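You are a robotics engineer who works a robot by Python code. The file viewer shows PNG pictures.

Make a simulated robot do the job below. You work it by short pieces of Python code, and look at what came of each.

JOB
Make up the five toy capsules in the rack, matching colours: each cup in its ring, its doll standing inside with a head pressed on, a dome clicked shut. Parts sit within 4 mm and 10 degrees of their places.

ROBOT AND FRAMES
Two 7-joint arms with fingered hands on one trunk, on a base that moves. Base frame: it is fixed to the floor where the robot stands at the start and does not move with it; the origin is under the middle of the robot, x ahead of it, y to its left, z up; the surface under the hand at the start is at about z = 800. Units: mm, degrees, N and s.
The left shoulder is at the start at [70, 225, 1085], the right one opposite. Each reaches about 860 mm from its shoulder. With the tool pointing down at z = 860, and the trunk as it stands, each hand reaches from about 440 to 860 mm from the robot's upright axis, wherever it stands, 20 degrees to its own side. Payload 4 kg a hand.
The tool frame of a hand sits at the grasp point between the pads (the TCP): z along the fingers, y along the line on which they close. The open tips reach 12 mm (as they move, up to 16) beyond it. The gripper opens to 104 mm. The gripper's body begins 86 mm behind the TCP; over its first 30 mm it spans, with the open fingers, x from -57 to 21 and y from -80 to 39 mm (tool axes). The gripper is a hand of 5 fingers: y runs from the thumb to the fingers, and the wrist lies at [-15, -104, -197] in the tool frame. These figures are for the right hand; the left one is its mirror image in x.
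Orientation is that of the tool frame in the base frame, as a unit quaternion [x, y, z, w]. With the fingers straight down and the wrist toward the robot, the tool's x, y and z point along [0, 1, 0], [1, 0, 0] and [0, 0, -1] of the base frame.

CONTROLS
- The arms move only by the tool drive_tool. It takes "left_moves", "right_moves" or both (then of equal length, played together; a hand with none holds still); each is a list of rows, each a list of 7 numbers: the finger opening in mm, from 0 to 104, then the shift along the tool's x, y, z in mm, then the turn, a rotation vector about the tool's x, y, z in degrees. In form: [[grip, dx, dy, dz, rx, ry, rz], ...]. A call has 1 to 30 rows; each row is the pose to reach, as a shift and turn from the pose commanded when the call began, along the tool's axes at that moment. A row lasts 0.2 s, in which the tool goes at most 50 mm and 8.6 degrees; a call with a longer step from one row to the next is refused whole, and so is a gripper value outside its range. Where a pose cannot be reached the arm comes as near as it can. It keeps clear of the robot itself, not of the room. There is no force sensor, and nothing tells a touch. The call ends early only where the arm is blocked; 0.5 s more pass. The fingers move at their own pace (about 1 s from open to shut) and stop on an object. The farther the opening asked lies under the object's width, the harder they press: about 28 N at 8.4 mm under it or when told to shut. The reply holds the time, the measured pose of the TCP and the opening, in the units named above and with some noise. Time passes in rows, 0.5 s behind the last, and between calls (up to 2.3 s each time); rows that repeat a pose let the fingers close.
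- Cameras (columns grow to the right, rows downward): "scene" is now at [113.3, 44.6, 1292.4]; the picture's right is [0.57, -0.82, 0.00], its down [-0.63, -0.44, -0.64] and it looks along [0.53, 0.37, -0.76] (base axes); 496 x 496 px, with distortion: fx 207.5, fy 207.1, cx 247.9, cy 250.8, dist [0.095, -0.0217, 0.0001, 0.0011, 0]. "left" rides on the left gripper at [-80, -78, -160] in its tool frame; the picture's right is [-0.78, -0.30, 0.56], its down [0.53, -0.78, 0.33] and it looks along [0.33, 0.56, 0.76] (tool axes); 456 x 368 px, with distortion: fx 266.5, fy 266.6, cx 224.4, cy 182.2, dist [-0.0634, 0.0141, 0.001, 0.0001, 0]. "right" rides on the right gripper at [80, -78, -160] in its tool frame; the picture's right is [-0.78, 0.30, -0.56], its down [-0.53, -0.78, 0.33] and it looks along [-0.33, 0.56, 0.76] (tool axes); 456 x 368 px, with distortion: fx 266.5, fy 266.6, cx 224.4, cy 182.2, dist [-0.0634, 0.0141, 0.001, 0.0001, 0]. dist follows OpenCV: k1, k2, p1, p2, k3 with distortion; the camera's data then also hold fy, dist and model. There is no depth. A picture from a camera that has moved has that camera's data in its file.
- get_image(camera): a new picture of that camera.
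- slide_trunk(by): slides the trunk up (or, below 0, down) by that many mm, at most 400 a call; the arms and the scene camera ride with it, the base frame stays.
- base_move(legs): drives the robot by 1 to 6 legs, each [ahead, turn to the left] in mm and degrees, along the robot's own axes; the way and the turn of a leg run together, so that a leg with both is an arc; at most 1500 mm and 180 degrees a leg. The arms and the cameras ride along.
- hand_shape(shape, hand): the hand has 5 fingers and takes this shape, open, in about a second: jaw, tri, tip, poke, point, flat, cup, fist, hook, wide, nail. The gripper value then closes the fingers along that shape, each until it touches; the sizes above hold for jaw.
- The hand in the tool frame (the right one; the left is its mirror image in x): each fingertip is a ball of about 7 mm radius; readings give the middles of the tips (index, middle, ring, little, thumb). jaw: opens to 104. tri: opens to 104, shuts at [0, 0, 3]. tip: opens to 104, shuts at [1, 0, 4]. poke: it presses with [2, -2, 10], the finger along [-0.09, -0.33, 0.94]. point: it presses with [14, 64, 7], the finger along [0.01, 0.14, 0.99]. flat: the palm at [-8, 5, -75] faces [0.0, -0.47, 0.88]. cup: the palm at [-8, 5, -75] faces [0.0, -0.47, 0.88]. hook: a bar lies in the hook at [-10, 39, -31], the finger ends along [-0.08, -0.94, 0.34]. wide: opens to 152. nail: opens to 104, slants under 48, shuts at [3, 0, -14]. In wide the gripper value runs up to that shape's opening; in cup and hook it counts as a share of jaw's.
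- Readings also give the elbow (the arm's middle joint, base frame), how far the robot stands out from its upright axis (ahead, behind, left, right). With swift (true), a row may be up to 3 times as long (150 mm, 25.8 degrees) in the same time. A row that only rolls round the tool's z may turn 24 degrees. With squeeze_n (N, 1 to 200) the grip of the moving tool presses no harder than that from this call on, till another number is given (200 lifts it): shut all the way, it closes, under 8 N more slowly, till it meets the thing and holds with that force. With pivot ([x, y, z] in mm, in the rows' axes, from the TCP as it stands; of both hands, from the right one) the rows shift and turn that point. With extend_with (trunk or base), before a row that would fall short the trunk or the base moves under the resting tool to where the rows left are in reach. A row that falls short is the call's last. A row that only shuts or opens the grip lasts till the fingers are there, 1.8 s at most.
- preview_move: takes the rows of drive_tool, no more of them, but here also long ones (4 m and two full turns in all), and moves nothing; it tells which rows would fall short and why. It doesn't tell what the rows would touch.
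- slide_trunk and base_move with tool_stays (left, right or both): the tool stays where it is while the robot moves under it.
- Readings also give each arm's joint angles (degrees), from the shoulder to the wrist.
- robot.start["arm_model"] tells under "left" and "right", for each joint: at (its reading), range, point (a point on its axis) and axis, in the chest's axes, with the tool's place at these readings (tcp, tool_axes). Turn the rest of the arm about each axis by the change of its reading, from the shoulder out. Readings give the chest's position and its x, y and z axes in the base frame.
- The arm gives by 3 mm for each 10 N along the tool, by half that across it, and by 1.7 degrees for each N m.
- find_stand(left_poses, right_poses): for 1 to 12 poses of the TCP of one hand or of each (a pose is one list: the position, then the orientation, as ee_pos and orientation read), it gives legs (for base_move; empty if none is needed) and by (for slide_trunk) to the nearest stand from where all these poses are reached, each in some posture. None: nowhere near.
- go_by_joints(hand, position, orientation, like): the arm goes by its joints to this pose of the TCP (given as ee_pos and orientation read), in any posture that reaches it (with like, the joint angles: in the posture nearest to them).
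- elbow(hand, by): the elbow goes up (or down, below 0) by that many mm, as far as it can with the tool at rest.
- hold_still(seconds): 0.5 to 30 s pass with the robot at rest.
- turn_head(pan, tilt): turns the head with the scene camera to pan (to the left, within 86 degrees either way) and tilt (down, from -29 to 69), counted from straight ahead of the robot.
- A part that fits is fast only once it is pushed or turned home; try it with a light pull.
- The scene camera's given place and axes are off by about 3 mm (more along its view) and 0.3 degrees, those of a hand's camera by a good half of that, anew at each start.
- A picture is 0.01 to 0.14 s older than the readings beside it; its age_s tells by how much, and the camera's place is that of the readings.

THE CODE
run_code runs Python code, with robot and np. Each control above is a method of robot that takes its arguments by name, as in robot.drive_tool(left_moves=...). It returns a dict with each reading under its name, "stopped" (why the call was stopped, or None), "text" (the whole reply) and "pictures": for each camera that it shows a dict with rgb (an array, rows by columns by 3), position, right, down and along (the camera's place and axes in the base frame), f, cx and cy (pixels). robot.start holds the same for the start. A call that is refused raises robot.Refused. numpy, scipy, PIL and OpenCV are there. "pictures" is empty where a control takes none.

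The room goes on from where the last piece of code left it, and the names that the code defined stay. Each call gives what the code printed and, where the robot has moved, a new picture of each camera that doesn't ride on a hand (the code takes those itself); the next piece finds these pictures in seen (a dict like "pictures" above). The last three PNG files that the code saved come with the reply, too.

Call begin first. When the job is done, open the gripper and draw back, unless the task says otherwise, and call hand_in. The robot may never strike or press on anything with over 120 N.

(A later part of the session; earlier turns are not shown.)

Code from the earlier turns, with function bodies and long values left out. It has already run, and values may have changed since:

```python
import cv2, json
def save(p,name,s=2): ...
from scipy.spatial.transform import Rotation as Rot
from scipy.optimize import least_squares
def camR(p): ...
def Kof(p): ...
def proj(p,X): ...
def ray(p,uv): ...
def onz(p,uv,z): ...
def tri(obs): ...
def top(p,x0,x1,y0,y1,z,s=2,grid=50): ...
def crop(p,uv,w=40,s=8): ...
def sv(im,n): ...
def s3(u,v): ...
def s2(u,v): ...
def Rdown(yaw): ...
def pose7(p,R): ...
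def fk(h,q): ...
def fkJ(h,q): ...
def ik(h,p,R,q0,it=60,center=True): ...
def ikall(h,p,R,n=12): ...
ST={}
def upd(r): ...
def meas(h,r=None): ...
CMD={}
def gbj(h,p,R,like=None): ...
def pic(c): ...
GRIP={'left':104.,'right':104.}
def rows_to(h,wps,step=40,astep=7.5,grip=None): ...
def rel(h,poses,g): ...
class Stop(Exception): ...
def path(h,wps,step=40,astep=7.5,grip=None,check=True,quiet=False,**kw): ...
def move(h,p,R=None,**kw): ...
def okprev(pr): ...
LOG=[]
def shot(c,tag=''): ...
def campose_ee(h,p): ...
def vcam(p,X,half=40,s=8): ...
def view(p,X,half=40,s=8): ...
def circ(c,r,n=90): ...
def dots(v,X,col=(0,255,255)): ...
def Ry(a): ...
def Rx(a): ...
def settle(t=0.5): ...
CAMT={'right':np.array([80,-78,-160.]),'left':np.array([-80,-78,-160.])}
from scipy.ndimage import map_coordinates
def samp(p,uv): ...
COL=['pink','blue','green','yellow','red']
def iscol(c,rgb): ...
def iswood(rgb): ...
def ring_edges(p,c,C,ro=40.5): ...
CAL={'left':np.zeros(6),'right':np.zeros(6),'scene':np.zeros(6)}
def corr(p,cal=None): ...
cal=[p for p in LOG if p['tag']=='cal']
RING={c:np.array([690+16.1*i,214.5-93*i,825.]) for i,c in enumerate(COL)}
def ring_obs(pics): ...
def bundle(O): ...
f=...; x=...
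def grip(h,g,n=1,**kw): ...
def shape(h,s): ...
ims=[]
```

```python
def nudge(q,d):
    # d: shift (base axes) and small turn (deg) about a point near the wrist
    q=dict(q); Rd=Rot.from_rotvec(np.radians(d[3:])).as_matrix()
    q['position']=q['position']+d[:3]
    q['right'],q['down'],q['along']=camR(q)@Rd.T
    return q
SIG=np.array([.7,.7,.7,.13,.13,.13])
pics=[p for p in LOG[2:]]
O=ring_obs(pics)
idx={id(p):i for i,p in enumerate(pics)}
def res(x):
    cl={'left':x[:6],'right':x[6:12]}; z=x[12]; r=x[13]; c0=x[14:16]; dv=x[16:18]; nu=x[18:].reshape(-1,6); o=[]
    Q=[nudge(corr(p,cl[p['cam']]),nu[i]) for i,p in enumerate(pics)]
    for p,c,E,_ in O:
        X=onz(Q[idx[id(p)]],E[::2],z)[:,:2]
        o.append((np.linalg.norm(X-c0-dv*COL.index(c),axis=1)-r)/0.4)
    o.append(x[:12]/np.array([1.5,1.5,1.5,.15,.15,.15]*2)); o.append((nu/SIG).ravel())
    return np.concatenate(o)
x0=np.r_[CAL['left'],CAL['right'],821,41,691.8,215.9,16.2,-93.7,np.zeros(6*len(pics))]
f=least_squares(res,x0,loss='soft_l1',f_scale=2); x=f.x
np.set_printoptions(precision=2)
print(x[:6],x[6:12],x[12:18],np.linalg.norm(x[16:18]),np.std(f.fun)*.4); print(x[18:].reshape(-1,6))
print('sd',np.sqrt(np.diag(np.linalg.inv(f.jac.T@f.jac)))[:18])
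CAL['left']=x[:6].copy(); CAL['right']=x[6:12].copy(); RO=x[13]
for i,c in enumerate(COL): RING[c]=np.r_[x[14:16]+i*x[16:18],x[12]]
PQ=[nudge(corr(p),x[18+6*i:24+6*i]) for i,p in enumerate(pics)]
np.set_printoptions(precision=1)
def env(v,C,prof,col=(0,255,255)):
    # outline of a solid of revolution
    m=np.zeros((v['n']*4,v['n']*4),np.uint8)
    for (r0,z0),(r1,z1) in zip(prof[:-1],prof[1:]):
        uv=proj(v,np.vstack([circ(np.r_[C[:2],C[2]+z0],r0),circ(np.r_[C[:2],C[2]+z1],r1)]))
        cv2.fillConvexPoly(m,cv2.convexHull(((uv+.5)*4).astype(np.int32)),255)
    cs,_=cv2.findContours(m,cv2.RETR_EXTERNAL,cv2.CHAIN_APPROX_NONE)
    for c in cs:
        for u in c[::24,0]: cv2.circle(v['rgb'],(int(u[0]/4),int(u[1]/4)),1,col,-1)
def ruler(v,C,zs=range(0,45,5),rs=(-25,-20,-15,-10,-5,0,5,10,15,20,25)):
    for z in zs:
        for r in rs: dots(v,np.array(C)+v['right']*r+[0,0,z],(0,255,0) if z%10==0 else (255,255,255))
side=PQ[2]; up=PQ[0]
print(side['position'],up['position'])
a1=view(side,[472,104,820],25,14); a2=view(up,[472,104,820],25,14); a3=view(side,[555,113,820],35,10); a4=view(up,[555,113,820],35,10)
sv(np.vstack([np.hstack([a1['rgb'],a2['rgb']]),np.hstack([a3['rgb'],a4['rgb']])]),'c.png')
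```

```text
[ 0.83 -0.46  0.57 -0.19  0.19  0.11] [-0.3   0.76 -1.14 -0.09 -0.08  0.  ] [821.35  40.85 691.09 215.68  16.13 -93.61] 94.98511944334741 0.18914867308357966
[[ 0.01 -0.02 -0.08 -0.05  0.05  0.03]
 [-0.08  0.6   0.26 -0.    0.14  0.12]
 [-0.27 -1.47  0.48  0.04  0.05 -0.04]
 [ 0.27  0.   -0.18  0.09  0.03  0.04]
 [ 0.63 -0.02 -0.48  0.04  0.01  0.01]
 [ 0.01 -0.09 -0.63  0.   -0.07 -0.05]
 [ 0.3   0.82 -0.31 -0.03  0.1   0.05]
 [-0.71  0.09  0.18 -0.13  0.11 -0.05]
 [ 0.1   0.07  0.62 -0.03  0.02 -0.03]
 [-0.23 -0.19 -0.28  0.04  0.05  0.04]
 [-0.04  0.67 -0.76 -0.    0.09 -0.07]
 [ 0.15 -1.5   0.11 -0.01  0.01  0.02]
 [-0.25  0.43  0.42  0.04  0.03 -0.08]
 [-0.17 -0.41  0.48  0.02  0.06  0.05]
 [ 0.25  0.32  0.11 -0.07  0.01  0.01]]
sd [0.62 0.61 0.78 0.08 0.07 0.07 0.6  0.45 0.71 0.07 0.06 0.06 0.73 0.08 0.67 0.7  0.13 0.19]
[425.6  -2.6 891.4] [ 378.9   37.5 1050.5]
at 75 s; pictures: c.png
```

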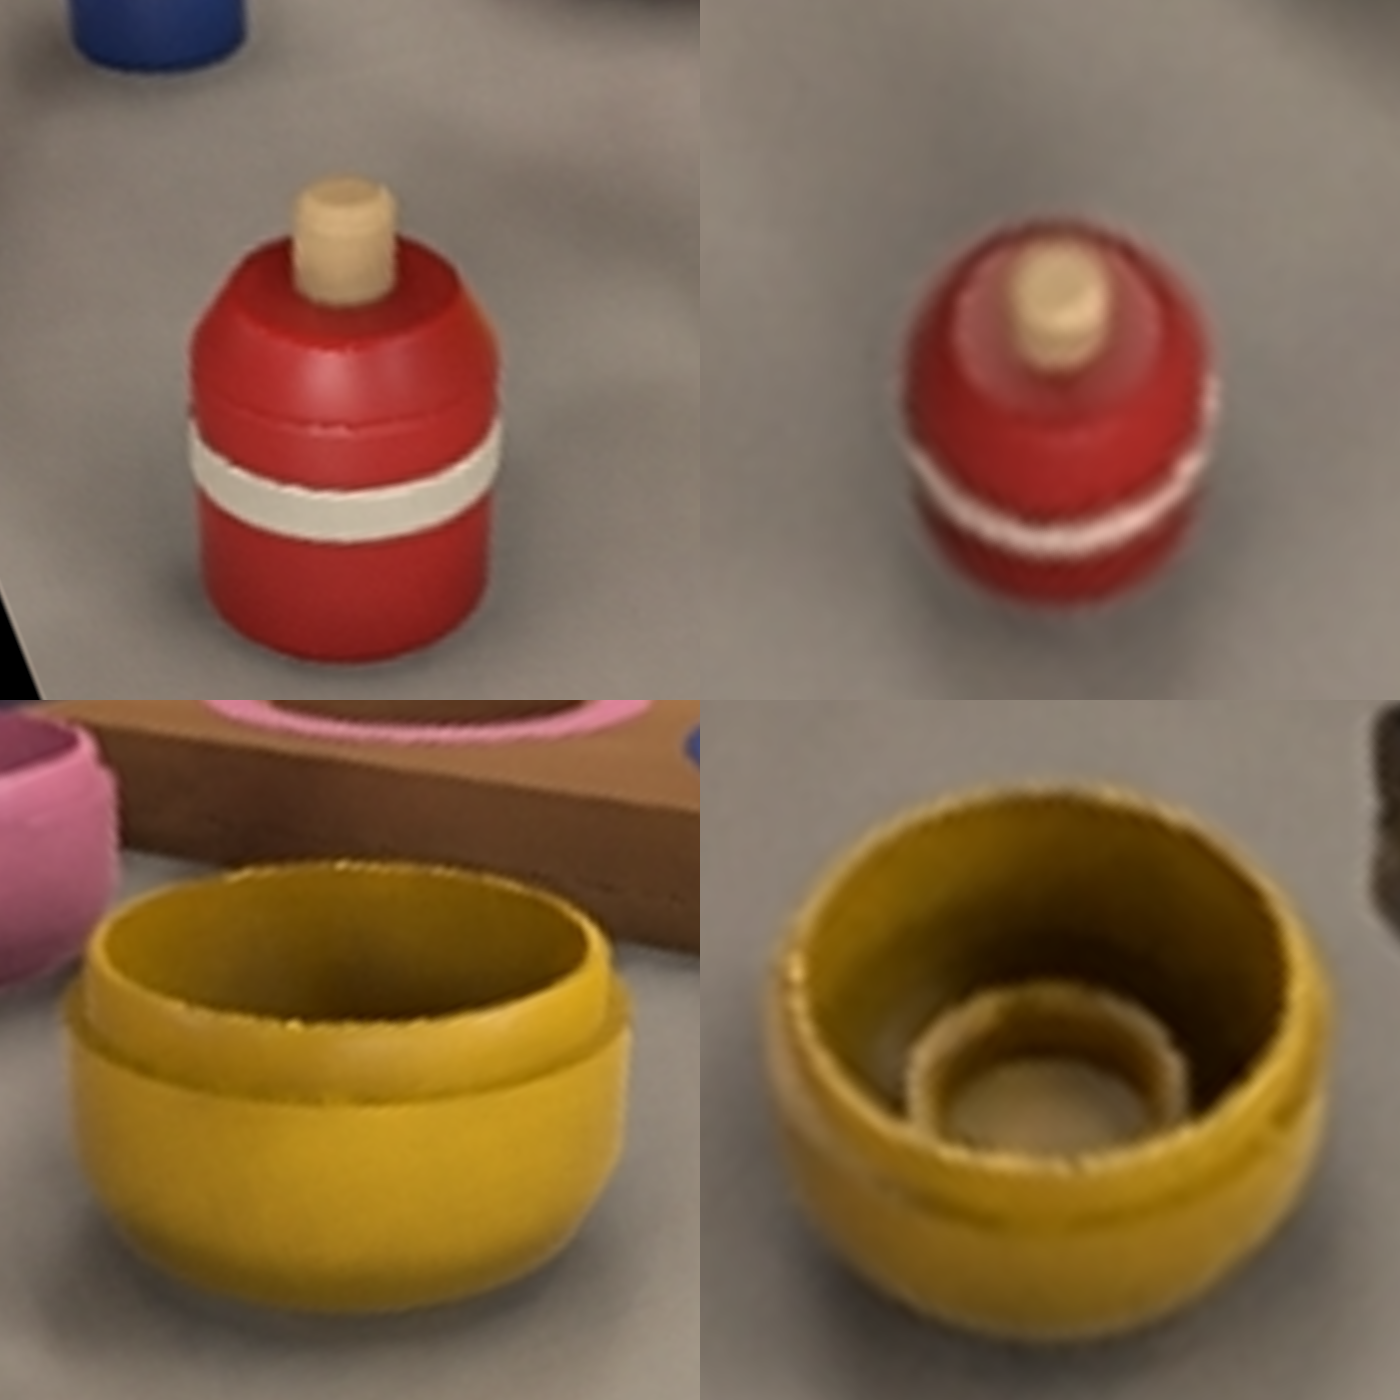

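```python
Xp,e=tri([(a1,(346,192)),(a2,(1061-700,284))]); print('peg top',Xp,e)
def zr(v,C,uv,r):
    # height at which the ray meets the near (r>0) / far (r<0) side at radius |r|
    d=ray(v,uv)[0]; h=np.r_[v['along'][:2],0]; h/=np.linalg.norm(h)
    t=((np.array(C)-v['position'])@h-r)/(d@h); return (v['position']+t*d)[2]
def rad(v,C,u0,u1,row):
    d0,d1=ray(v,[(u0,row),(u1,row)]); h=np.r_[v['along'][:2],0]; h/=np.linalg.norm(h)
    f=lambda d: v['position']+d*((np.array(C)-v['position'])@h)/(d@h)
    return np.linalg.norm(f(d0)-f(d1))/2
print('body r',rad(a1,Xp,193,499,370),rad(a1,Xp,202,489,575),'peg r',rad(a1,Xp,294,397,230),'shoulder r',rad(a1,Xp,232,462,290),rad(a2,Xp,955-700,1162-700,325))
print('bottom',zr(a1,Xp,(346,660),10.3),zr(a2,Xp,(358,604),10.3),'belt',zr(a1,Xp,(346,541),10.8),zr(a1,Xp,(346,490),10.8),'cyl top',zr(a1,Xp,(346,431),10.5),'shoulder',zr(a1,Xp,(346,349),7.7),zr(a1,Xp,(346,305),3.5))
Xc,e=tri([(a3,(347,943-700)),(a4,(1048-700,976-700))]); print('cup rim',Xc,e)
print('rim in r',rad(a3,Xc,105,588,243),rad(a4,Xc,808-700,1287-700,276),'lip out',rad(a3,Xc,86,611,280),'shoulder',rad(a3,Xc,63,633,320))
print('rim z',zr(a3,Xc,(347,322),24.2),zr(a3,Xc,(347,163),-24.2),zr(a4,Xc,(347,461),24.2),zr(a4,Xc,(347,92),-24.2),'shoulder z',zr(a3,Xc,(347,404),28),zr(a4,Xc,(347,530),28))
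print('seat r',rad(a4,Xc,908-700,1187-700,395),rad(a4,Xc,930-700,1165-700,395),'seat top',zr(a4,Xc,(347,281),-14),'floor',zr(a4,Xc,(347,358),-11.7))
v=view(PQ[7],RING['yellow'],45,8); v2=view(PQ[-5],RING['blue'],45,8)
sv(np.hstack([v['rgb'],v2['rgb']]),'c.png')
```

```text
peg top [471.  102.3 833.5] [0.0, 0.0]
body r 10.82045334263979 10.870063793282993 peg r 3.4842473231895985 shoulder r 7.927683211473709 7.180938345762538
bottom 801.6201232298472 801.6491189659763 belt 812.5704982808309 816.8204152954804 cyl top 821.3559545815037 shoulder 825.9414325316502 826.8295124398295
cup rim [554.8 113.1 831.3] [0.4, 0.4]
rim in r 23.588585193818385 23.24714972733937 lip out 25.844721909679446 shoulder 28.304585989437925
rim z 832.5329770107079 832.1399783956457 833.3329349963706 832.148673456688 shoulder z 826.554749601527 827.8736039148436
seat r 14.199203220358898 11.959902354065749 seat top 814.5100403969757 floor 804.6797694513987
at 75 s; pictures: c.png
```

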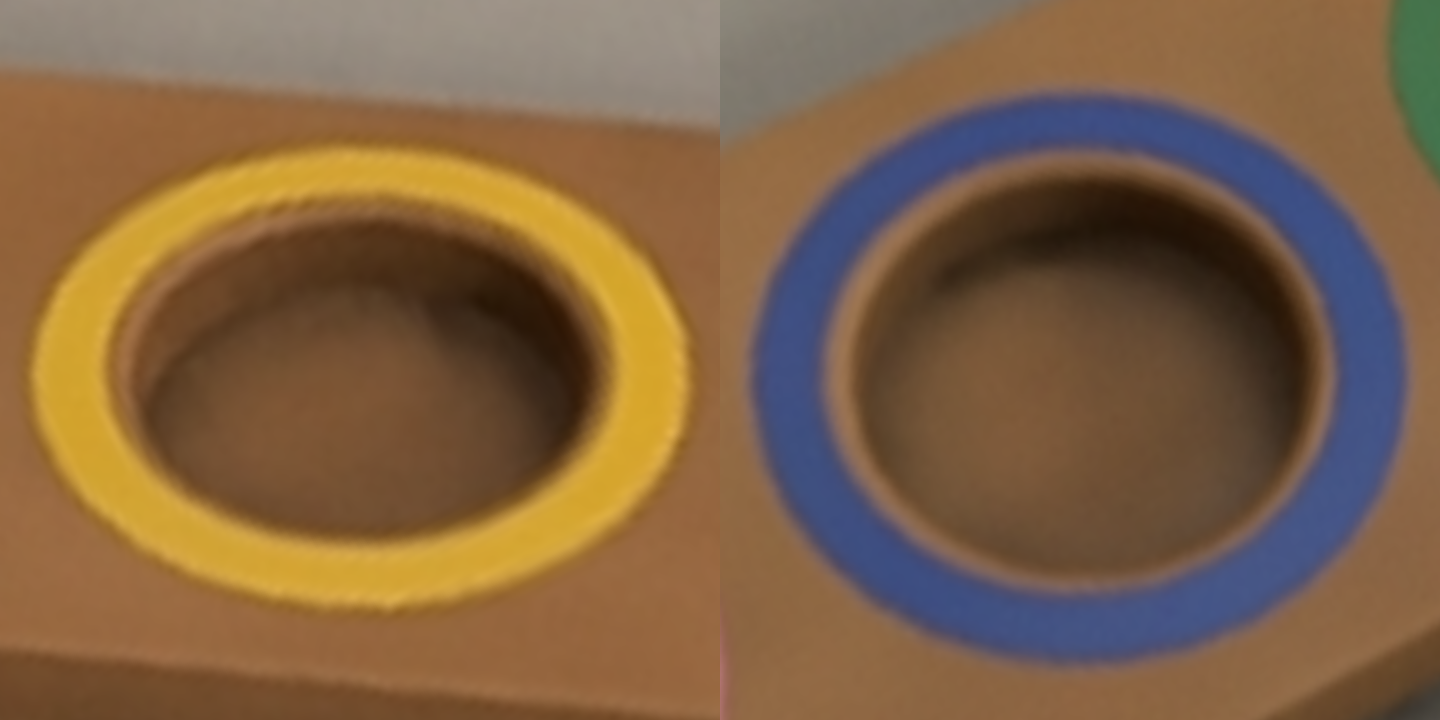

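```python
ZT=801.2
shape('left','tri'); grip('left',75)
SV=[]
for p,R in (([470,400,900],Rdown(0)),([620,450,900],Rdown(10)),([600,560,900],Rdown(35)),([430,560,900],Rdown(30)),([340,520,920],Rdown(30))):
    try:
        move('left',p,R); settle(); SV.append(corr(shot('left','sv')))
    except Stop as e: print(e)
ims=[q['rgb'] for q in SV]+[0*SV[0]['rgb']]*6
sv(np.vstack([np.hstack(ims[:3]),np.hstack(ims[3:6])]),'a.png')
HEAD=[(275,357),(212,503),(340,517),(398,533),(597,565)]
sv(np.vstack([np.hstack([view(q,[x,y,812],25,6)['rgb'] for x,y in HEAD]) for q in SV[1:]]),'b.png')
```

```text
left at [470.3 399.9 898.4] err [ 0.3 -0.1 -1.6] rot [-0.2 -0.2 -0.2] w 73.6 q [ 24  86 -42 117  53 -46  44] chest z 1203.3
left at [618.8 447.9 899.6] err [-1.2 -2.1 -0.4] rot [-0.2 -0.   0.1] w 73.8 q [ 44  59 -42  83  51 -60  28] chest z 1204.0
left at [599.8 561.4 901. ] err [-0.2  1.4  1. ] rot [-0.5 -0.1  0.1] w 73.8 q [ 43  62 -38  75  44 -64  43] chest z 1204.4
left at [427.4 561.9 901. ] err [-2.6  1.9  1. ] rot [0.  0.3 0.2] w 73.8 q [ 18 102 -48 108  51 -36  70] chest z 1204.1
left at [339.  520.5 921.1] err [-1.   0.5  1.1] rot [-0.   0.2  0.3] w 73.8 q [ 26 118 -65 127  35 -32  91] chest z 1204.1
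at 86 s; pictures: scene, a.png, b.png
```

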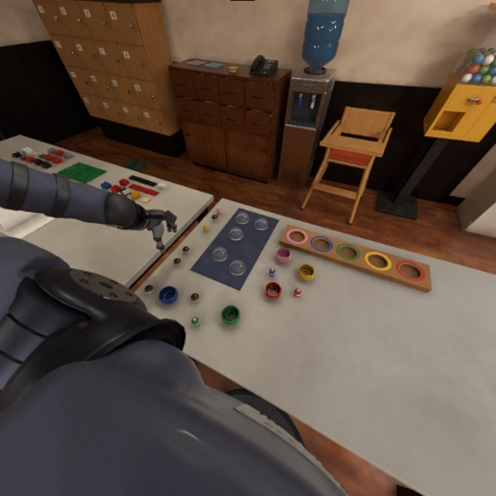

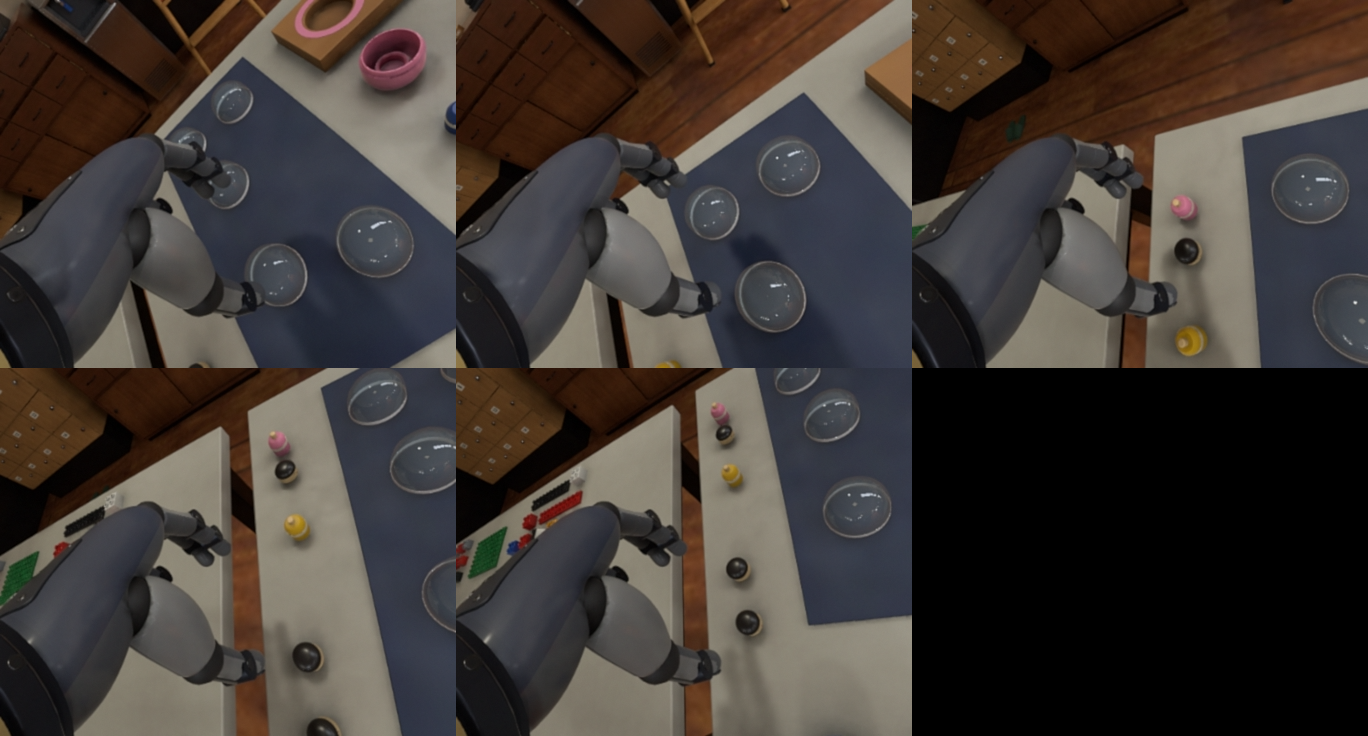

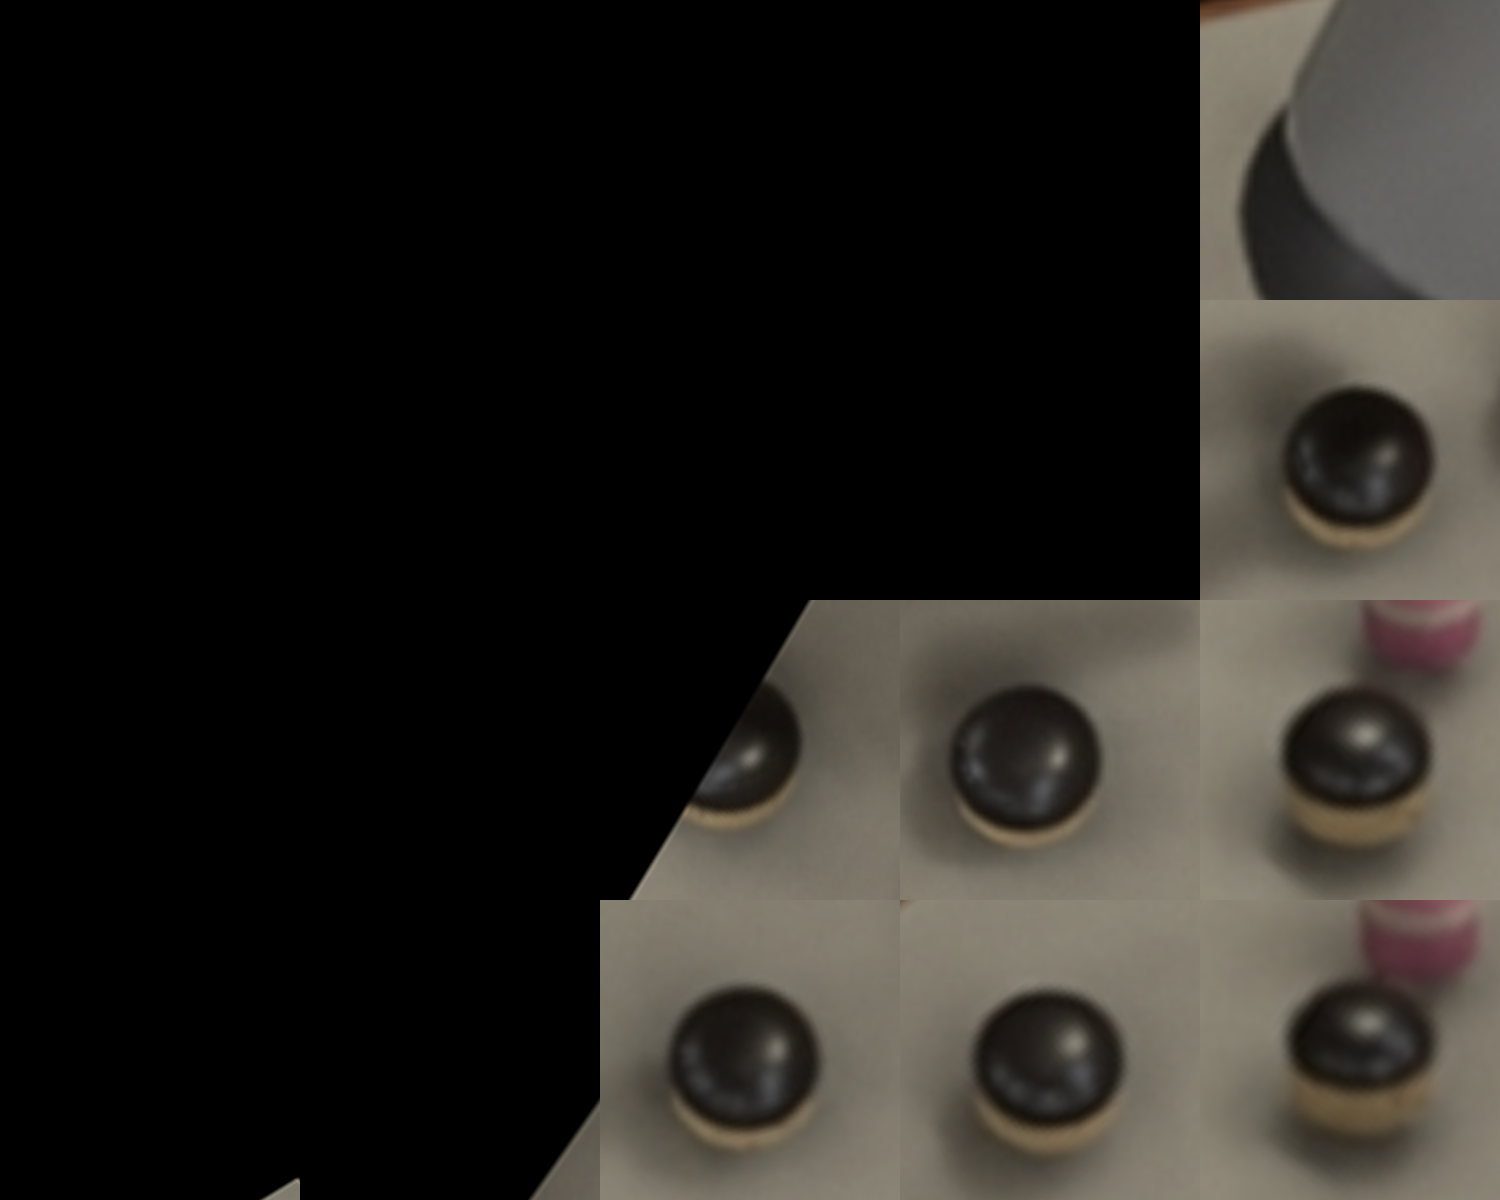

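```python
move('left',[480,520,960],Rdown(0))
shape('left','fist')
Rs=Rdown(-62)@Ry(58)
c=np.array([300,545,900.]); p=c-Rs@CAMT['left']; print(p)
move('left',p+[0,0,60],Rs); move('left',p,Rs,step=20); settle()
a=corr(shot('left','side')); print(a['position'],a['along']*100)
save(a,'a.png',2)
b1=view(a,[398,533,812],20,14); b2=view(a,[458,413,815],40,7); b3=view(a,[577,430,815],40,7)
sv(np.hstack([b1['rgb'],b2['rgb'],b3['rgb']]),'c.png')
```

```text
left at [480.7 516.7 960.9] err [ 0.7 -3.3  0.9] rot [ 0. -0.  0.] w 73.8 q [-10 112 -19 102 101 -22  10] chest z 1204.0
[493.9 559.7 883.1]
left at [492.4 560.1 942.7] err [-1.5  0.4 -0.4] rot [ 0.1 -0.1 -0.3] w 0.0 q [ 46 100 -80  99  34  16 -19] chest z 1204.7
left at [492.5 560.8 882. ] err [-1.4  1.1 -1.1] rot [ 0.1 -0.2 -0.1] w 0.0 q [ 49  93 -90  93  50  21 -37] chest z 1204.7
[301.2 545.6 897.2] [ 98.7 -10.2 -12.1]
at 93 s; pictures: scene, a.png, c.png
```

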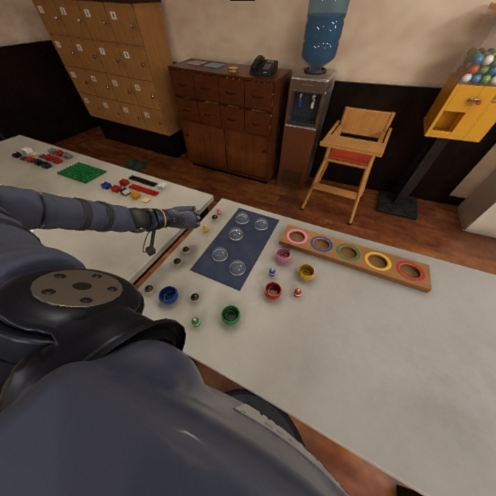

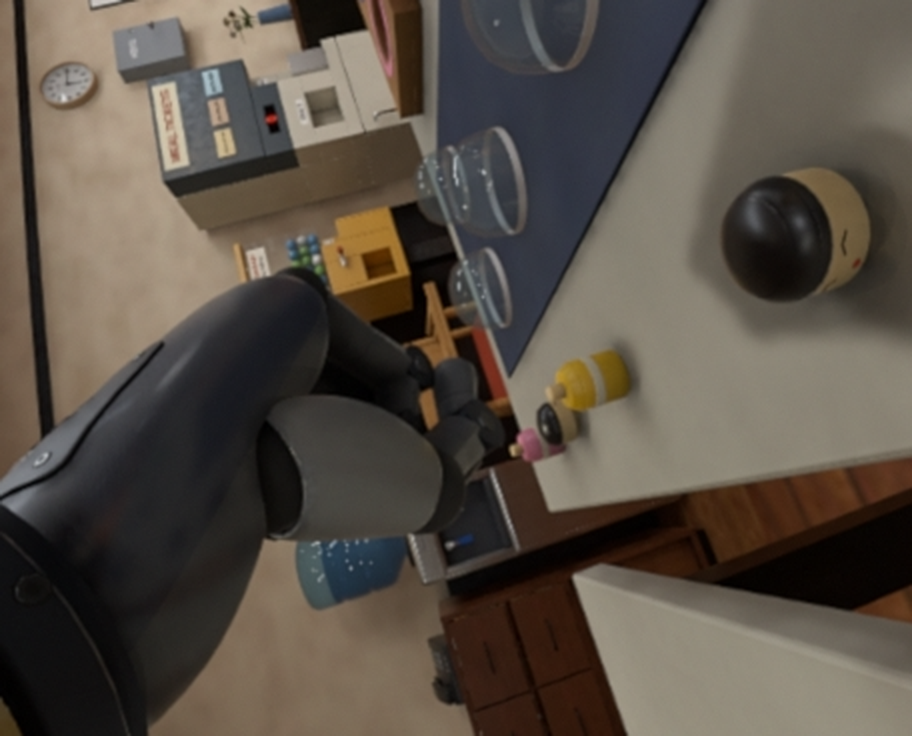

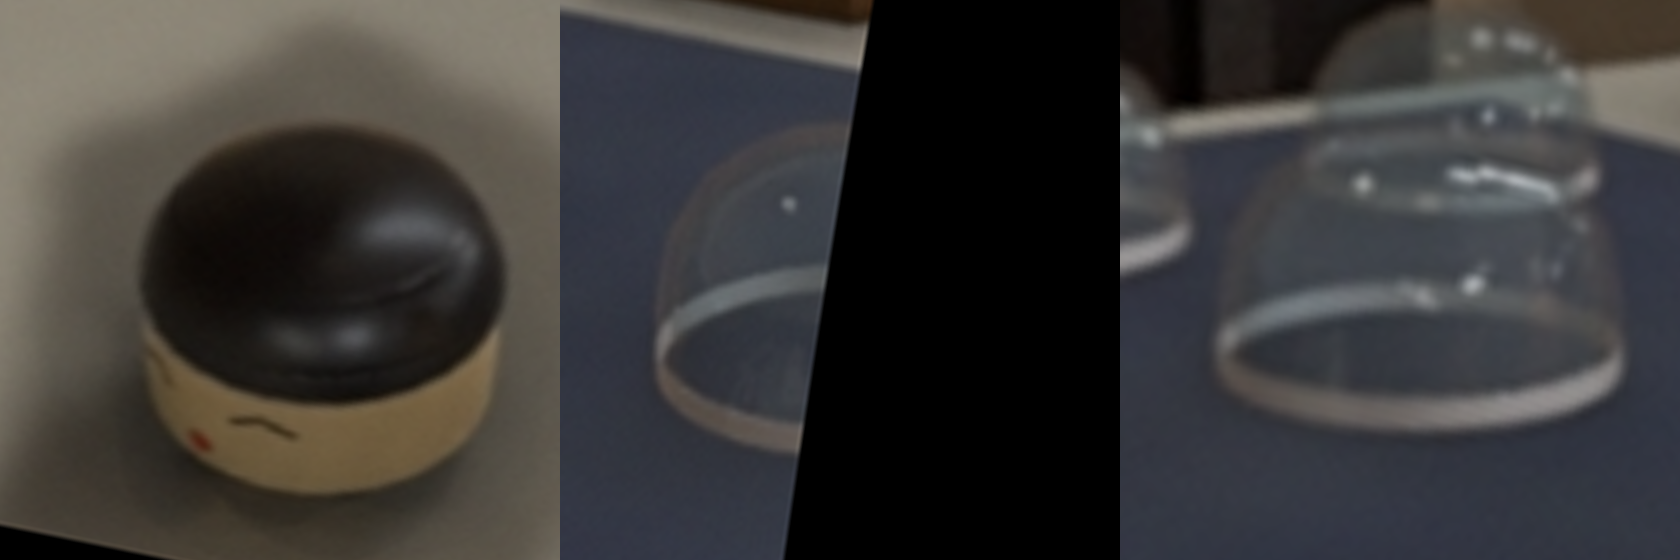

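```python
def arc(r0,z0,r1,z1,n=8):
    t=np.linspace(0,np.pi/2,n); return [(r1+(r0-r1)*np.cos(a),z0+(z1-z0)*np.sin(a)) for a in t]
MOD={
 'cup':dict(prof=arc(28,16,16,0)[::-1]+[(28,26),(25.8,26),(25.8,30.5),(24.8,31.5)],circ=[(23.5,31.5,'all'),(28,26,'near')],zref=26,half=42),
 'doll':dict(prof=[(10.3,0),(10.8,0.6),(10.8,20),(7.5,25),(3.5,25),(3.5,31.5),(2.7,32.5)],circ=[(10.9,11,'near'),(10.9,15,'near')],zref=20,half=26),
 'head':dict(prof=[(9,0),(12.3,3.5),(12.3,12)]+arc(12.6,13,0,23),circ=[(12.6,12,'near')],zref=12,half=24),
 'dome':dict(prof=[(28,0),(28,4)]+arc(28,11,0,37),circ=[(28,0,'near'),(28,4,'near'),(27,4,'far'),(27,0,'far')],zref=2,half=44),
}
def contour(v,C,m,Rm=np.eye(3),sil=True,circles=None):
    C=np.array(C,float); U=[];N=[]
    if sil:
        k=2; M=np.zeros((v['n']*k,v['n']*k),np.uint8); prof=m['prof']
        for (r0,z0),(r1,z1) in zip(prof[:-1],prof[1:]):
            uv=proj(v,C+np.vstack([circ([0,0,z0],r0),circ([0,0,z1],r1)])@Rm.T)
            cv2.fillConvexPoly(M,cv2.convexHull(np.round(((uv+.5)*k-.5)*16).astype(np.int32)),255,shift=4)
        cs,_=cv2.findContours(M,cv2.RETR_EXTERNAL,cv2.CHAIN_APPROX_NONE)
        c=max(cs,key=len)[:,0].astype(float); t=np.roll(c,-6,0)-np.roll(c,6,0)
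        n=np.c_[t[:,1],-t[:,0]]; n/=np.linalg.norm(n,axis=1,keepdims=True)
        U.append(((c+.5)/k-.5)[::12]); N.append(n[::12])
    for r,z,w in (m['circ'] if circles is None else circles):
        n_=int(r*2*np.pi/0.9); e=circ([0,0,0],1,n_)@Rm.T; X=C+Rm[:,2]*z+r*e
        uv=proj(v,X); t=np.roll(uv,-1,0)-np.roll(uv,1,0); n=np.c_[t[:,1],-t[:,0]]; n/=np.linalg.norm(n,axis=1,keepdims=True)
        d=v['position']-X; d-=np.outer(d@Rm[:,2],Rm[:,2]); f=(e*d).sum(1)/np.linalg.norm(d,axis=1)
        k=f>0.15 if w=='near' else (f<-0.15 if w=='far' else f>-2)
        U.append(uv[k]); N.append(n[k])
    return np.vstack(U),np.vstack(N)
def draw(v,U,col=(0,255,255)):
    im=v['rgb'].copy()
    for u in U[::2]: cv2.circle(im,(int(round(u[0])),int(round(u[1]))),1,col,-1)
    return im
def edge_fit(v,U,N,rng_,s):
    im=v['rgb'].astype(np.float32); im=np.sqrt(im+8)*14
    im=cv2.GaussianBlur(im,(0,0),0.25*s)
    ts=np.arange(-rng_*1.5*s-2,rng_*1.5*s+2.01,0.5)
    Q=(U[:,None]+ts[None,:,None]*N[:,None]).astype(np.float32)
    pr=cv2.remap(im,Q[...,0],Q[...,1],cv2.INTER_LINEAR,borderMode=cv2.BORDER_REPLICATE)
    k=max(2,int(round(0.35*s*2))); G=np.zeros(pr.shape[:2]); G[:,k:-k]=np.linalg.norm(pr[:,2*k:]-pr[:,:-2*k],axis=2)
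    G=np.tanh(G/45)
    def best(c,r,st):
        g=np.arange(-r,r+1e-6,st); D=c+np.stack(np.meshgrid(g,g),-1).reshape(-1,2)
        ii=np.clip(np.round((D@N.T-ts[0])/0.5).astype(int),0,len(ts)-1)
        sc=G[np.arange(len(U))[None],ii].mean(1); j=sc.argmax(); return D[j],sc[j]
    d,sc=best(np.zeros(2),rng_*s,max(1,s/4)); d,sc=best(d,3,0.25)
    return d,sc
def locate(p,C,kind,rng_=5,s=7,Rm=np.eye(3),mask=None,**kw):
    m=MOD[kind] if isinstance(kind,str) else kind; C=np.array(C,float)
    for it in range(2):
        Xr=C+Rm[:,2]*m['zref']; v=view(p,Xr,m['half'],s)
        U,N=contour(v,C,m,Rm,**kw)
        if mask is not None: k=mask(v,U); U,N=U[k],N[k]
        d,sc=edge_fit(v,U,N,rng_ if it==0 else 1,s)
        uv=proj(v,Xr)+d; C=onz(v,uv,Xr[2])-Rm[:,2]*m['zref']
    return dict(C=C,score=sc,v=v,uv=uv,im=draw(v,U+d),zref=m['zref'])
def sheet(ims,name='c.png',w=4,size=400):
    ims=[cv2.resize(i,(size,size),interpolation=cv2.INTER_AREA if i.shape[0]>size else cv2.INTER_CUBIC) for i in ims]
    w=min(w,len(ims))
    while len(ims)%w: ims.append(0*ims[0])
    sv(np.vstack([np.hstack(ims[i:i+w]) for i in range(0,len(ims),w)]),name)
ims=[]
for kind,C,ps in (('head',[400,532,ZT],[a,SV[3],SV[4]]),('dome',[577,430,ZT+1],[a,SV[1],SV[3]]),('doll',[471,102.3,ZT],[side,up]),('cup',[554.8,113.1,ZT],[side,up])):
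    fs=[locate(p,C,kind,6) for p in ps]
    for f in fs: print(kind,f['C'],'%.2f'%f['score']); ims.append(f['im'])
    X,e=tri([(f['v'],f['uv']) for f in fs]); print('  tri',X-[0,0,fs[0]['zref']],e)
sheet(ims)
```

```text
head [396.1 530.2 801.2] 0.66
head [393.9 531.6 801.2] 0.47
head [396.  530.7 801.2] 0.52
  tri [394.7 530.5 802.9] [2.1, 6.2, 7.1]
dome [576.4 427.7 802.2] 0.31
dome [573.5 429.9 802.2] 0.41
dome [570.7 428.9 802.2] 0.30
  tri [572.3 429.3 802.8] [5.5, 8.6, 12.1]
doll [471.  102.8 801.2] 0.78
doll [471.1 102.8 801.2] 0.65
  tri [471.1 102.8 801.2] [0.4, 0.4]
cup [553.7 112.2 801.2] 0.56
cup [554.4 113.  801.2] 0.45
  tri [554.8 113.2 800.6] [0.0, 0.0]
at 93 s; pictures: c.png
```

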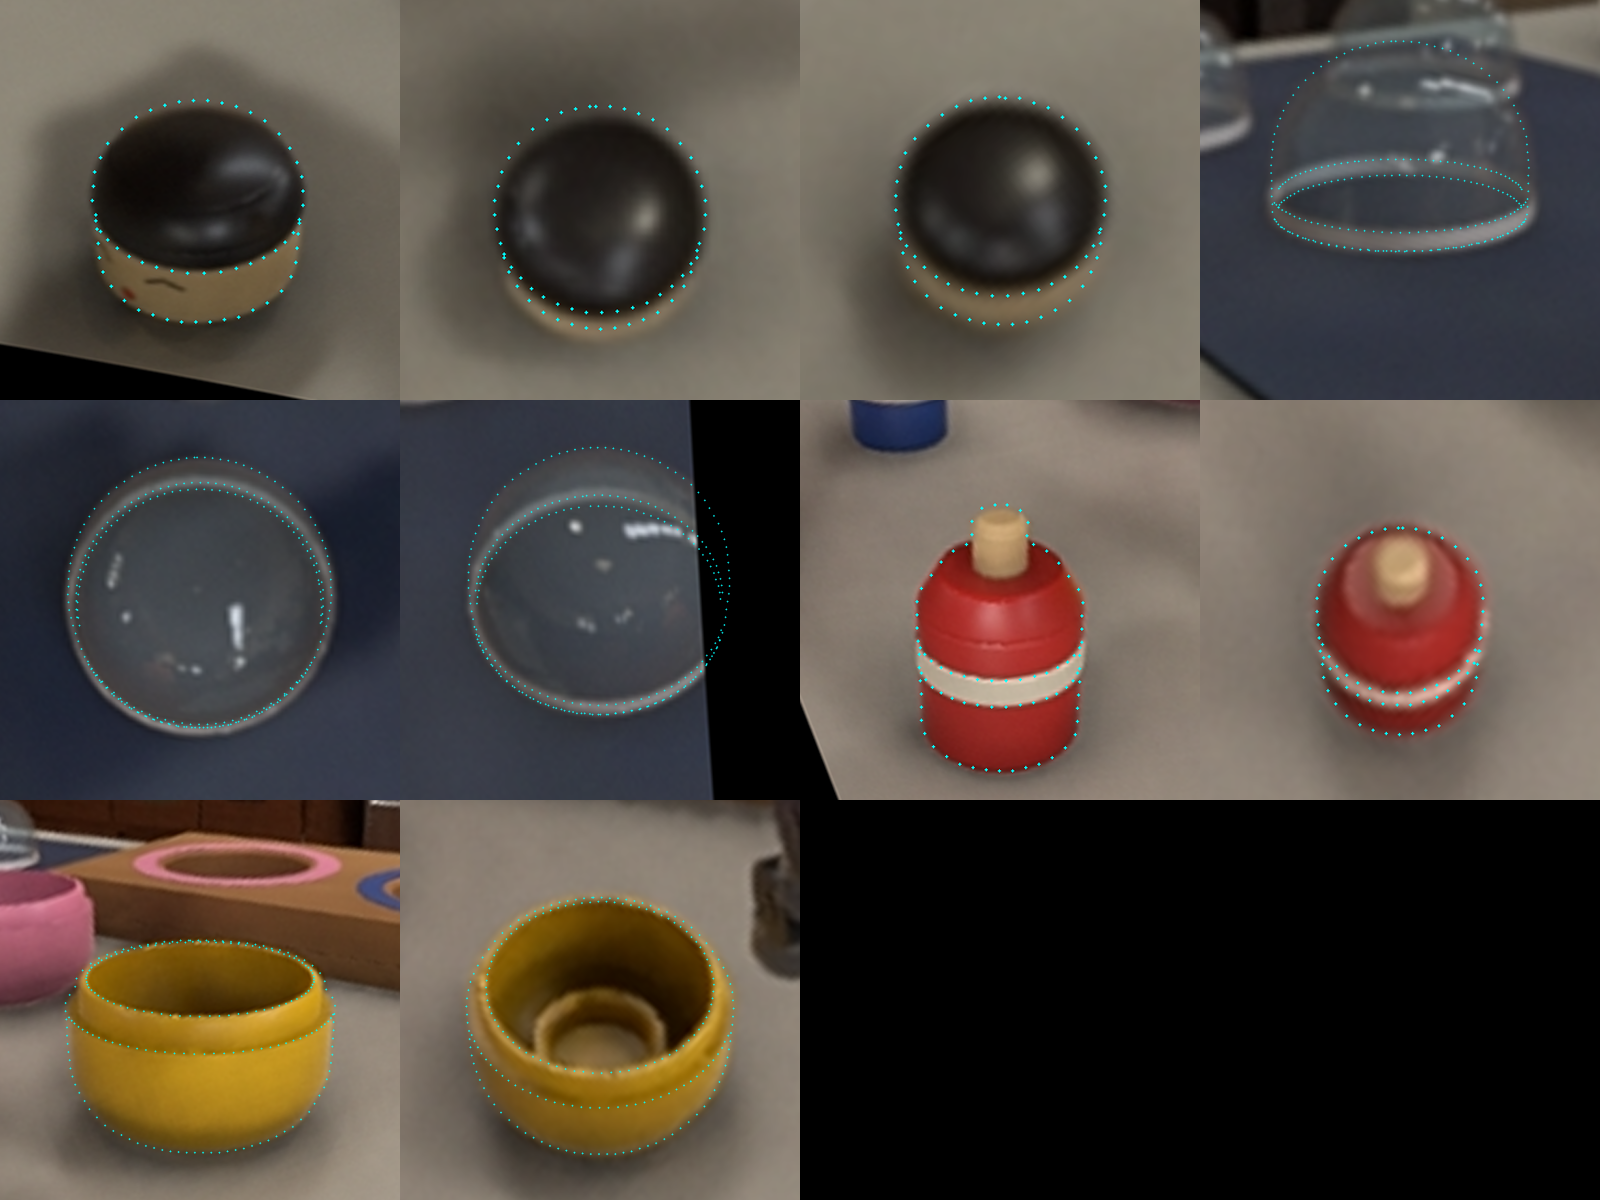

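```python
MOD['head']=dict(prof=[(9,0),(12.3,3.2),(12.3,12)]+arc(12.3,13,0,22.3),circ=[(12.3,12.2,'near')],zref=12,half=24)
MOD['dome']=dict(prof=[(28.5,0),(28.5,4)]+arc(28,11,0,37),circ=[(28.5,0,'near'),(28.5,4,'near'),(27.5,4,'far'),(27.5,0,'far')],zref=2,half=44)
MOUNT={}
def mount():
    for h in ('left','right'):
        T=[];Rs_=[]
        for p in LOG:
            if p['cam']!=h: continue
            q=corr(p); pe,Re=p['ee']; T.append(Re.T@(q['position']-pe)); Rs_.append(Re.T@camR(q).T)
        MOUNT[h]=(np.mean(T,0),Rot.from_matrix(np.array(Rs_)).mean().as_matrix()); print(h,len(T),np.mean(T,0),np.std(T,0))
mount()
def handpose(q):
    t,Rm=MOUNT[q['cam']]; R=camR(q).T@Rm.T; return q['position']-R@t,R
def refine(q,verbose=False):
    d=np.zeros(6)
    for it in range(2):
        q2=nudge(q,d); Es=[(c,ring_edges(q2,c,RING[c],RO)) for c in COL]; Es=[(c,E) for c,E in Es if len(E)>=8]
        if not Es: q['nring']=0; return q
        def res(d):
            q2=nudge(q,d)
            return np.concatenate([(np.linalg.norm(onz(q2,E,RING[c][2])[:,:2]-RING[c][:2],axis=1)-RO)/0.4 for c,E in Es]+[d/SIG])
        f=least_squares(res,d,loss='soft_l1',f_scale=1.5); d=f.x
    q2=nudge(q,d); q2['nring']=sum(len(E) for c,E in Es)
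    if verbose: print('   ring fix',d.round(2).tolist(),q2['nring'],'rms %.2f'%(np.std(f.fun)*.4))
    return q2
def look(h,rings=True,verbose=False):
    q=corr(shot(h)); return refine(q,verbose) if rings else q
move('left',[500,540,1000],None)
gbj('left',[560,330,1020],Rdown(0),[50,55,-45,110,50,-80,40])
shape('left','tri'); grip('left',76)
move('left',[640,200,900],Rdown(0))
np.set_printoptions(precision=2)
p0=np.array([640,200,900.])
for d in ([0,0,0],[1,0,0],[2,0,0],[2,1,0],[2,2,0],[1,2,0],[0,2,0],[0,0,0],[0,0,-2],[0,0,-10],[0,0,-20],[0,0,-10],[0,0,0]):
    move('left',p0+d,quiet=True); settle(); q=look('left'); ph,Rh=handpose(q)
    print(d,'vision',ph-p0-d,Rot.from_matrix(Rh@CMD['left'][1].T).as_rotvec(degrees=True),'ee',meas('left')[0]-p0-d,'cam',handpose(corr(LOG[-1]))[0]-p0-d,q['nring'])
np.set_printoptions(precision=1)
```

```text
left 12 [ -80.7  -76.2 -158.9] [0.5 1.2 0.8]
right 11 [  79.5  -78.7 -161.1] [0.7 1.  1. ]
left at [501.1 538.1 999.3] err [ 1.1 -1.9 -0.7] rot [-0.1 -0.1 -0.1] w 0.0 q [ 35 105 -63 106  25  10  -4] chest z 1204.7
left [559.2, 330.8, 1019.2] [0.707, 0.708, 0.0, 0.001] [52.6, 61.7, -40.1, 109.2, 56.4, -80.1, 36.1] [214.8, 508.7, 1112.4]
left at [638.7 201.7 897.6] err [-1.3  1.7 -2.4] rot [ 0.1 -0.1  0.1] w 76.7 q [ 52  36 -52  91  35 -74  42] chest z 1204.4
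[0, 0, 0] vision [-0.66  1.03 -1.03] [-0.01 -0.09  0.05] ee [-1.1  1.4 -2.3] cam [-1.89  0.99 -1.11] 381
[1, 0, 0] vision [-0.58 -0.06 -0.24] [-0.02 -0.06  0.05] ee [-1.   0.2  0.2] cam [-0.96 -0.43 -0.71] 382
[2, 0, 0] vision [-0.04 -0.01 -0.27] [-0.03 -0.09  0.05] ee [ 0.4 -0.1 -0.5] cam [ 0.07 -0.25  0.24] 383
[2, 1, 0] vision [-0.55 -0.29 -0.39] [ 0.01 -0.05  0.08] ee [-1.1  0.1 -0.3] cam [-0.94 -0.92 -0.24] 382
[2, 2, 0] vision [ 0.46 -0.83 -0.49] [-0.   -0.07  0.07] ee [ 0.7 -1.2 -1.7] cam [ 0.24 -1.2   1.25] 374
[1, 2, 0] vision [ 0.21 -0.5  -0.76] [-0.02 -0.05  0.06] ee [-0.1 -1.1  0. ] cam [ 0.04 -0.32 -0.25] 376
[0, 2, 0] vision [-0.15 -0.29  0.04] [ 0.01 -0.09  0.08] ee [ 0.  -1.2 -0.2] cam [-0.86 -0.83  0.59] 381
[0, 0, 0] vision [ 0.59 -0.64 -0.36] [-0.01 -0.09  0.06] ee [-0.6 -0.9  0. ] cam [-0.04 -0.19  0.22] 383
[0, 0, -2] vision [ 0.88 -0.52  0.09] [-0.01 -0.05  0.06] ee [ 0.3 -0.9 -0.1] cam [ 2.52 -1.08 -0.05] 380
[0, 0, -10] vision [ 0.66  0.26 -0.08] [-0.   -0.08  0.06] ee [ 0.3 -1.   0. ] cam [ 0.71  0.3  -0.16] 369
[0, 0, -20] vision [ 0.79  0.08 -0.89] [ 0.02 -0.1   0.07] ee [ 1.4  0.6 -0.4] cam [ 0.87 -0.32  0.65] 349
[0, 0, -10] vision [ 1.03  0.08 -0.29] [-0.01 -0.03  0.07] ee [ 0.3  0.1 -0.2] cam [1.66 1.41 0.72] 369
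[0, 0, 0] vision [-0.04  0.3   0.69] [-0.   -0.04  0.07] ee [ 0.8 -0.2  0.8] cam [ 0.3  -0.02  1.77] 383
at 114 s; pictures: scene
```

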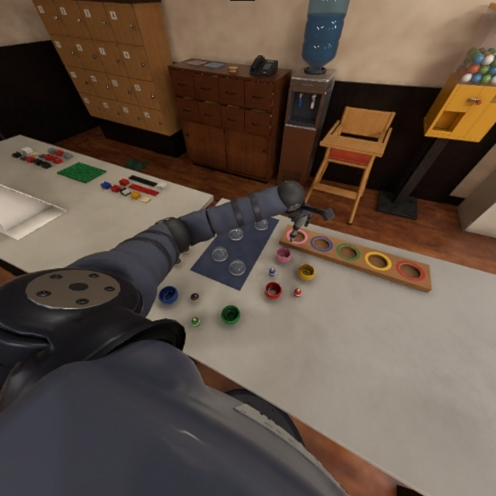

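```python
def fmask(h,extra=2):
    # leaves out outline points that the fingers hide
    def f(v,U):
        ph,Rh=CMD[h]; tips=np.array(ST[h+'_fingertips']); keep=np.ones(len(U),bool); d=ray(v,U); o=v['position']
        for i,t in enumerate(tips):
            for k in np.linspace(0,34,8):
                X=ph+Rh@(t+np.array([0,np.sign(t[1])*max(0,k-15)*0.3,-k]))
                w=X-o; s=d@w; dist=np.linalg.norm(w-d*s[:,None],axis=1)
                keep&=dist>8+extra
        return keep
    return f
def fine(h,p,R=None,step=10,**kw):
    r=move(h,p,R,step=step,quiet=True,**kw); return r
def rep(h):
    p,R=meas(h); print(h,'at',p,'err',p-CMD[h][0],'w',ST[h+'_width'],'tips',np.array(ST[h+'_fingertips'])[[0,1,4]].tolist())
OBJ={'cup_pink':[579,215],'cup_yellow':[554.8,113.1],'cup_red':[427,170],'cup_green':[287,230],'cup_blue':[228,432],
     'doll_blue':[494,211],'doll_red':[471,102.8],'doll_green':[217,300],'doll_yellow':[520,548],'doll_pink':[640,572]}
move('left',[579,215,885],Rdown(0),grip=70); fine('left',[579,215,875]); settle()
q=look('left'); f=locate(q,OBJ['cup_pink']+[ZT],'cup',7,mask=fmask('left')); print(f['C'],f['score'],q['nring'])
f2=locate(side,f['C'],'cup',4); print(f2['C'])
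sheet([f['im'],f2['im'],q['rgb']],size=500)
```

```text
left at [577.6 215.5 884.1] err [-1.4  0.5 -0.9] rot [ 0.1 -0.4  0.1] w 64.3 q [ 43  44 -50 105  33 -75  48] chest z 1204.4
[576.  213.6 801.2] 0.3724222522241668 269
[574.  210.5 801.2]
at 116 s; pictures: scene, c.png
```

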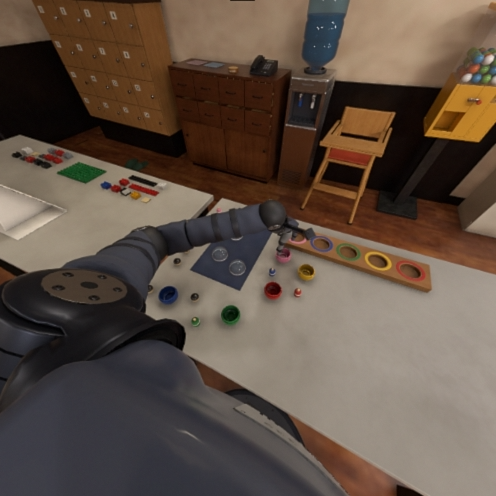

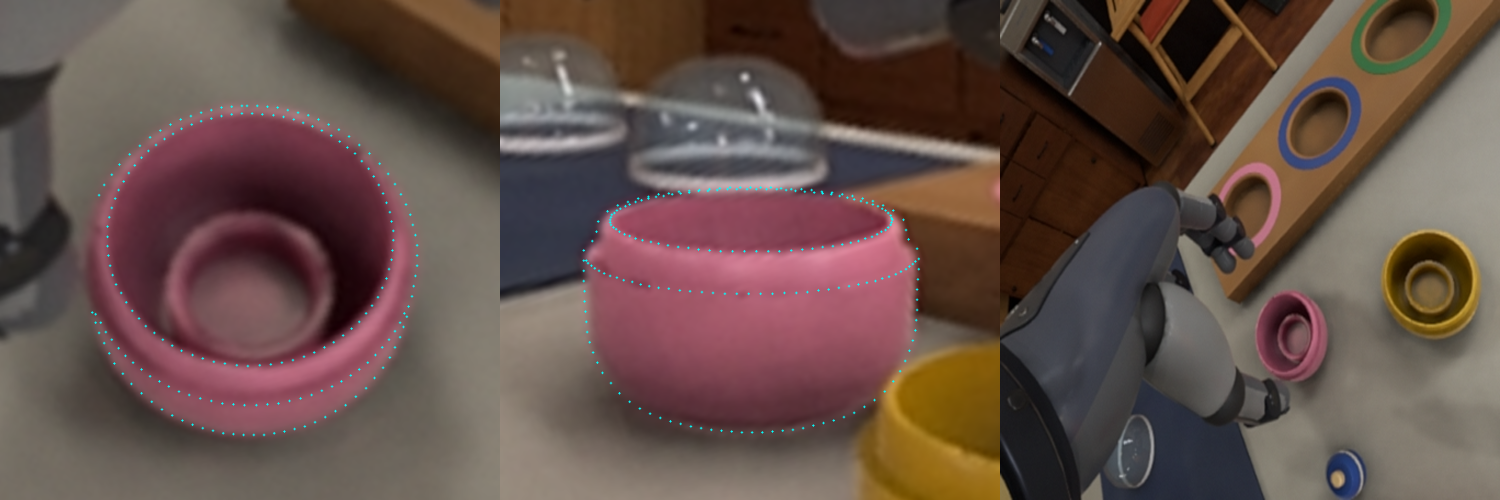

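```python
rep('left')
C=f['C']
fine('left',[C[0],C[1],850]); fine('left',[C[0],C[1],828],step=8); rep('left')
q0=look('left')
r=grip('left',40,squeeze_n=8); settle(); rep('left')
q1=look('left')
fs=[locate(q,C,'cup',4,mask=fmask('left')) for q in (q0,q1)]
for f,q in zip(fs,(q0,q1)): print(f['C'],handpose(q)[0],q['nring'])
sheet([f['im'] for f in fs],size=600)
```

```text
left at [578.8 214.9 875.3] err [-0.2 -0.1  0.3] w 72.8 tips [[-9.5, 41.6, 4.4], [10.1, 41.6, 4.3], [-0.4, -41.8, 3.2]]
left at [576.4 213.2 828.5] err [ 0.4 -0.4  0.5] w 72.8 tips [[-9.5, 41.6, 4.4], [10.1, 41.6, 4.3], [-0.4, -41.8, 3.2]]
left at [576.6 213.3 828.9] err [ 0.6 -0.3  0.9] w 47.3 tips [[-9.0, 28.5, 3.8], [9.3, 29.4, 3.7], [-0.1, -34.6, 3.0]]
[575.8 213.5 801.2] [575.3 213.6 828.5] 216
[574.  213.7 801.2] [575.6 213.6 828.9] 220
at 120 s; pictures: scene, c.png
```

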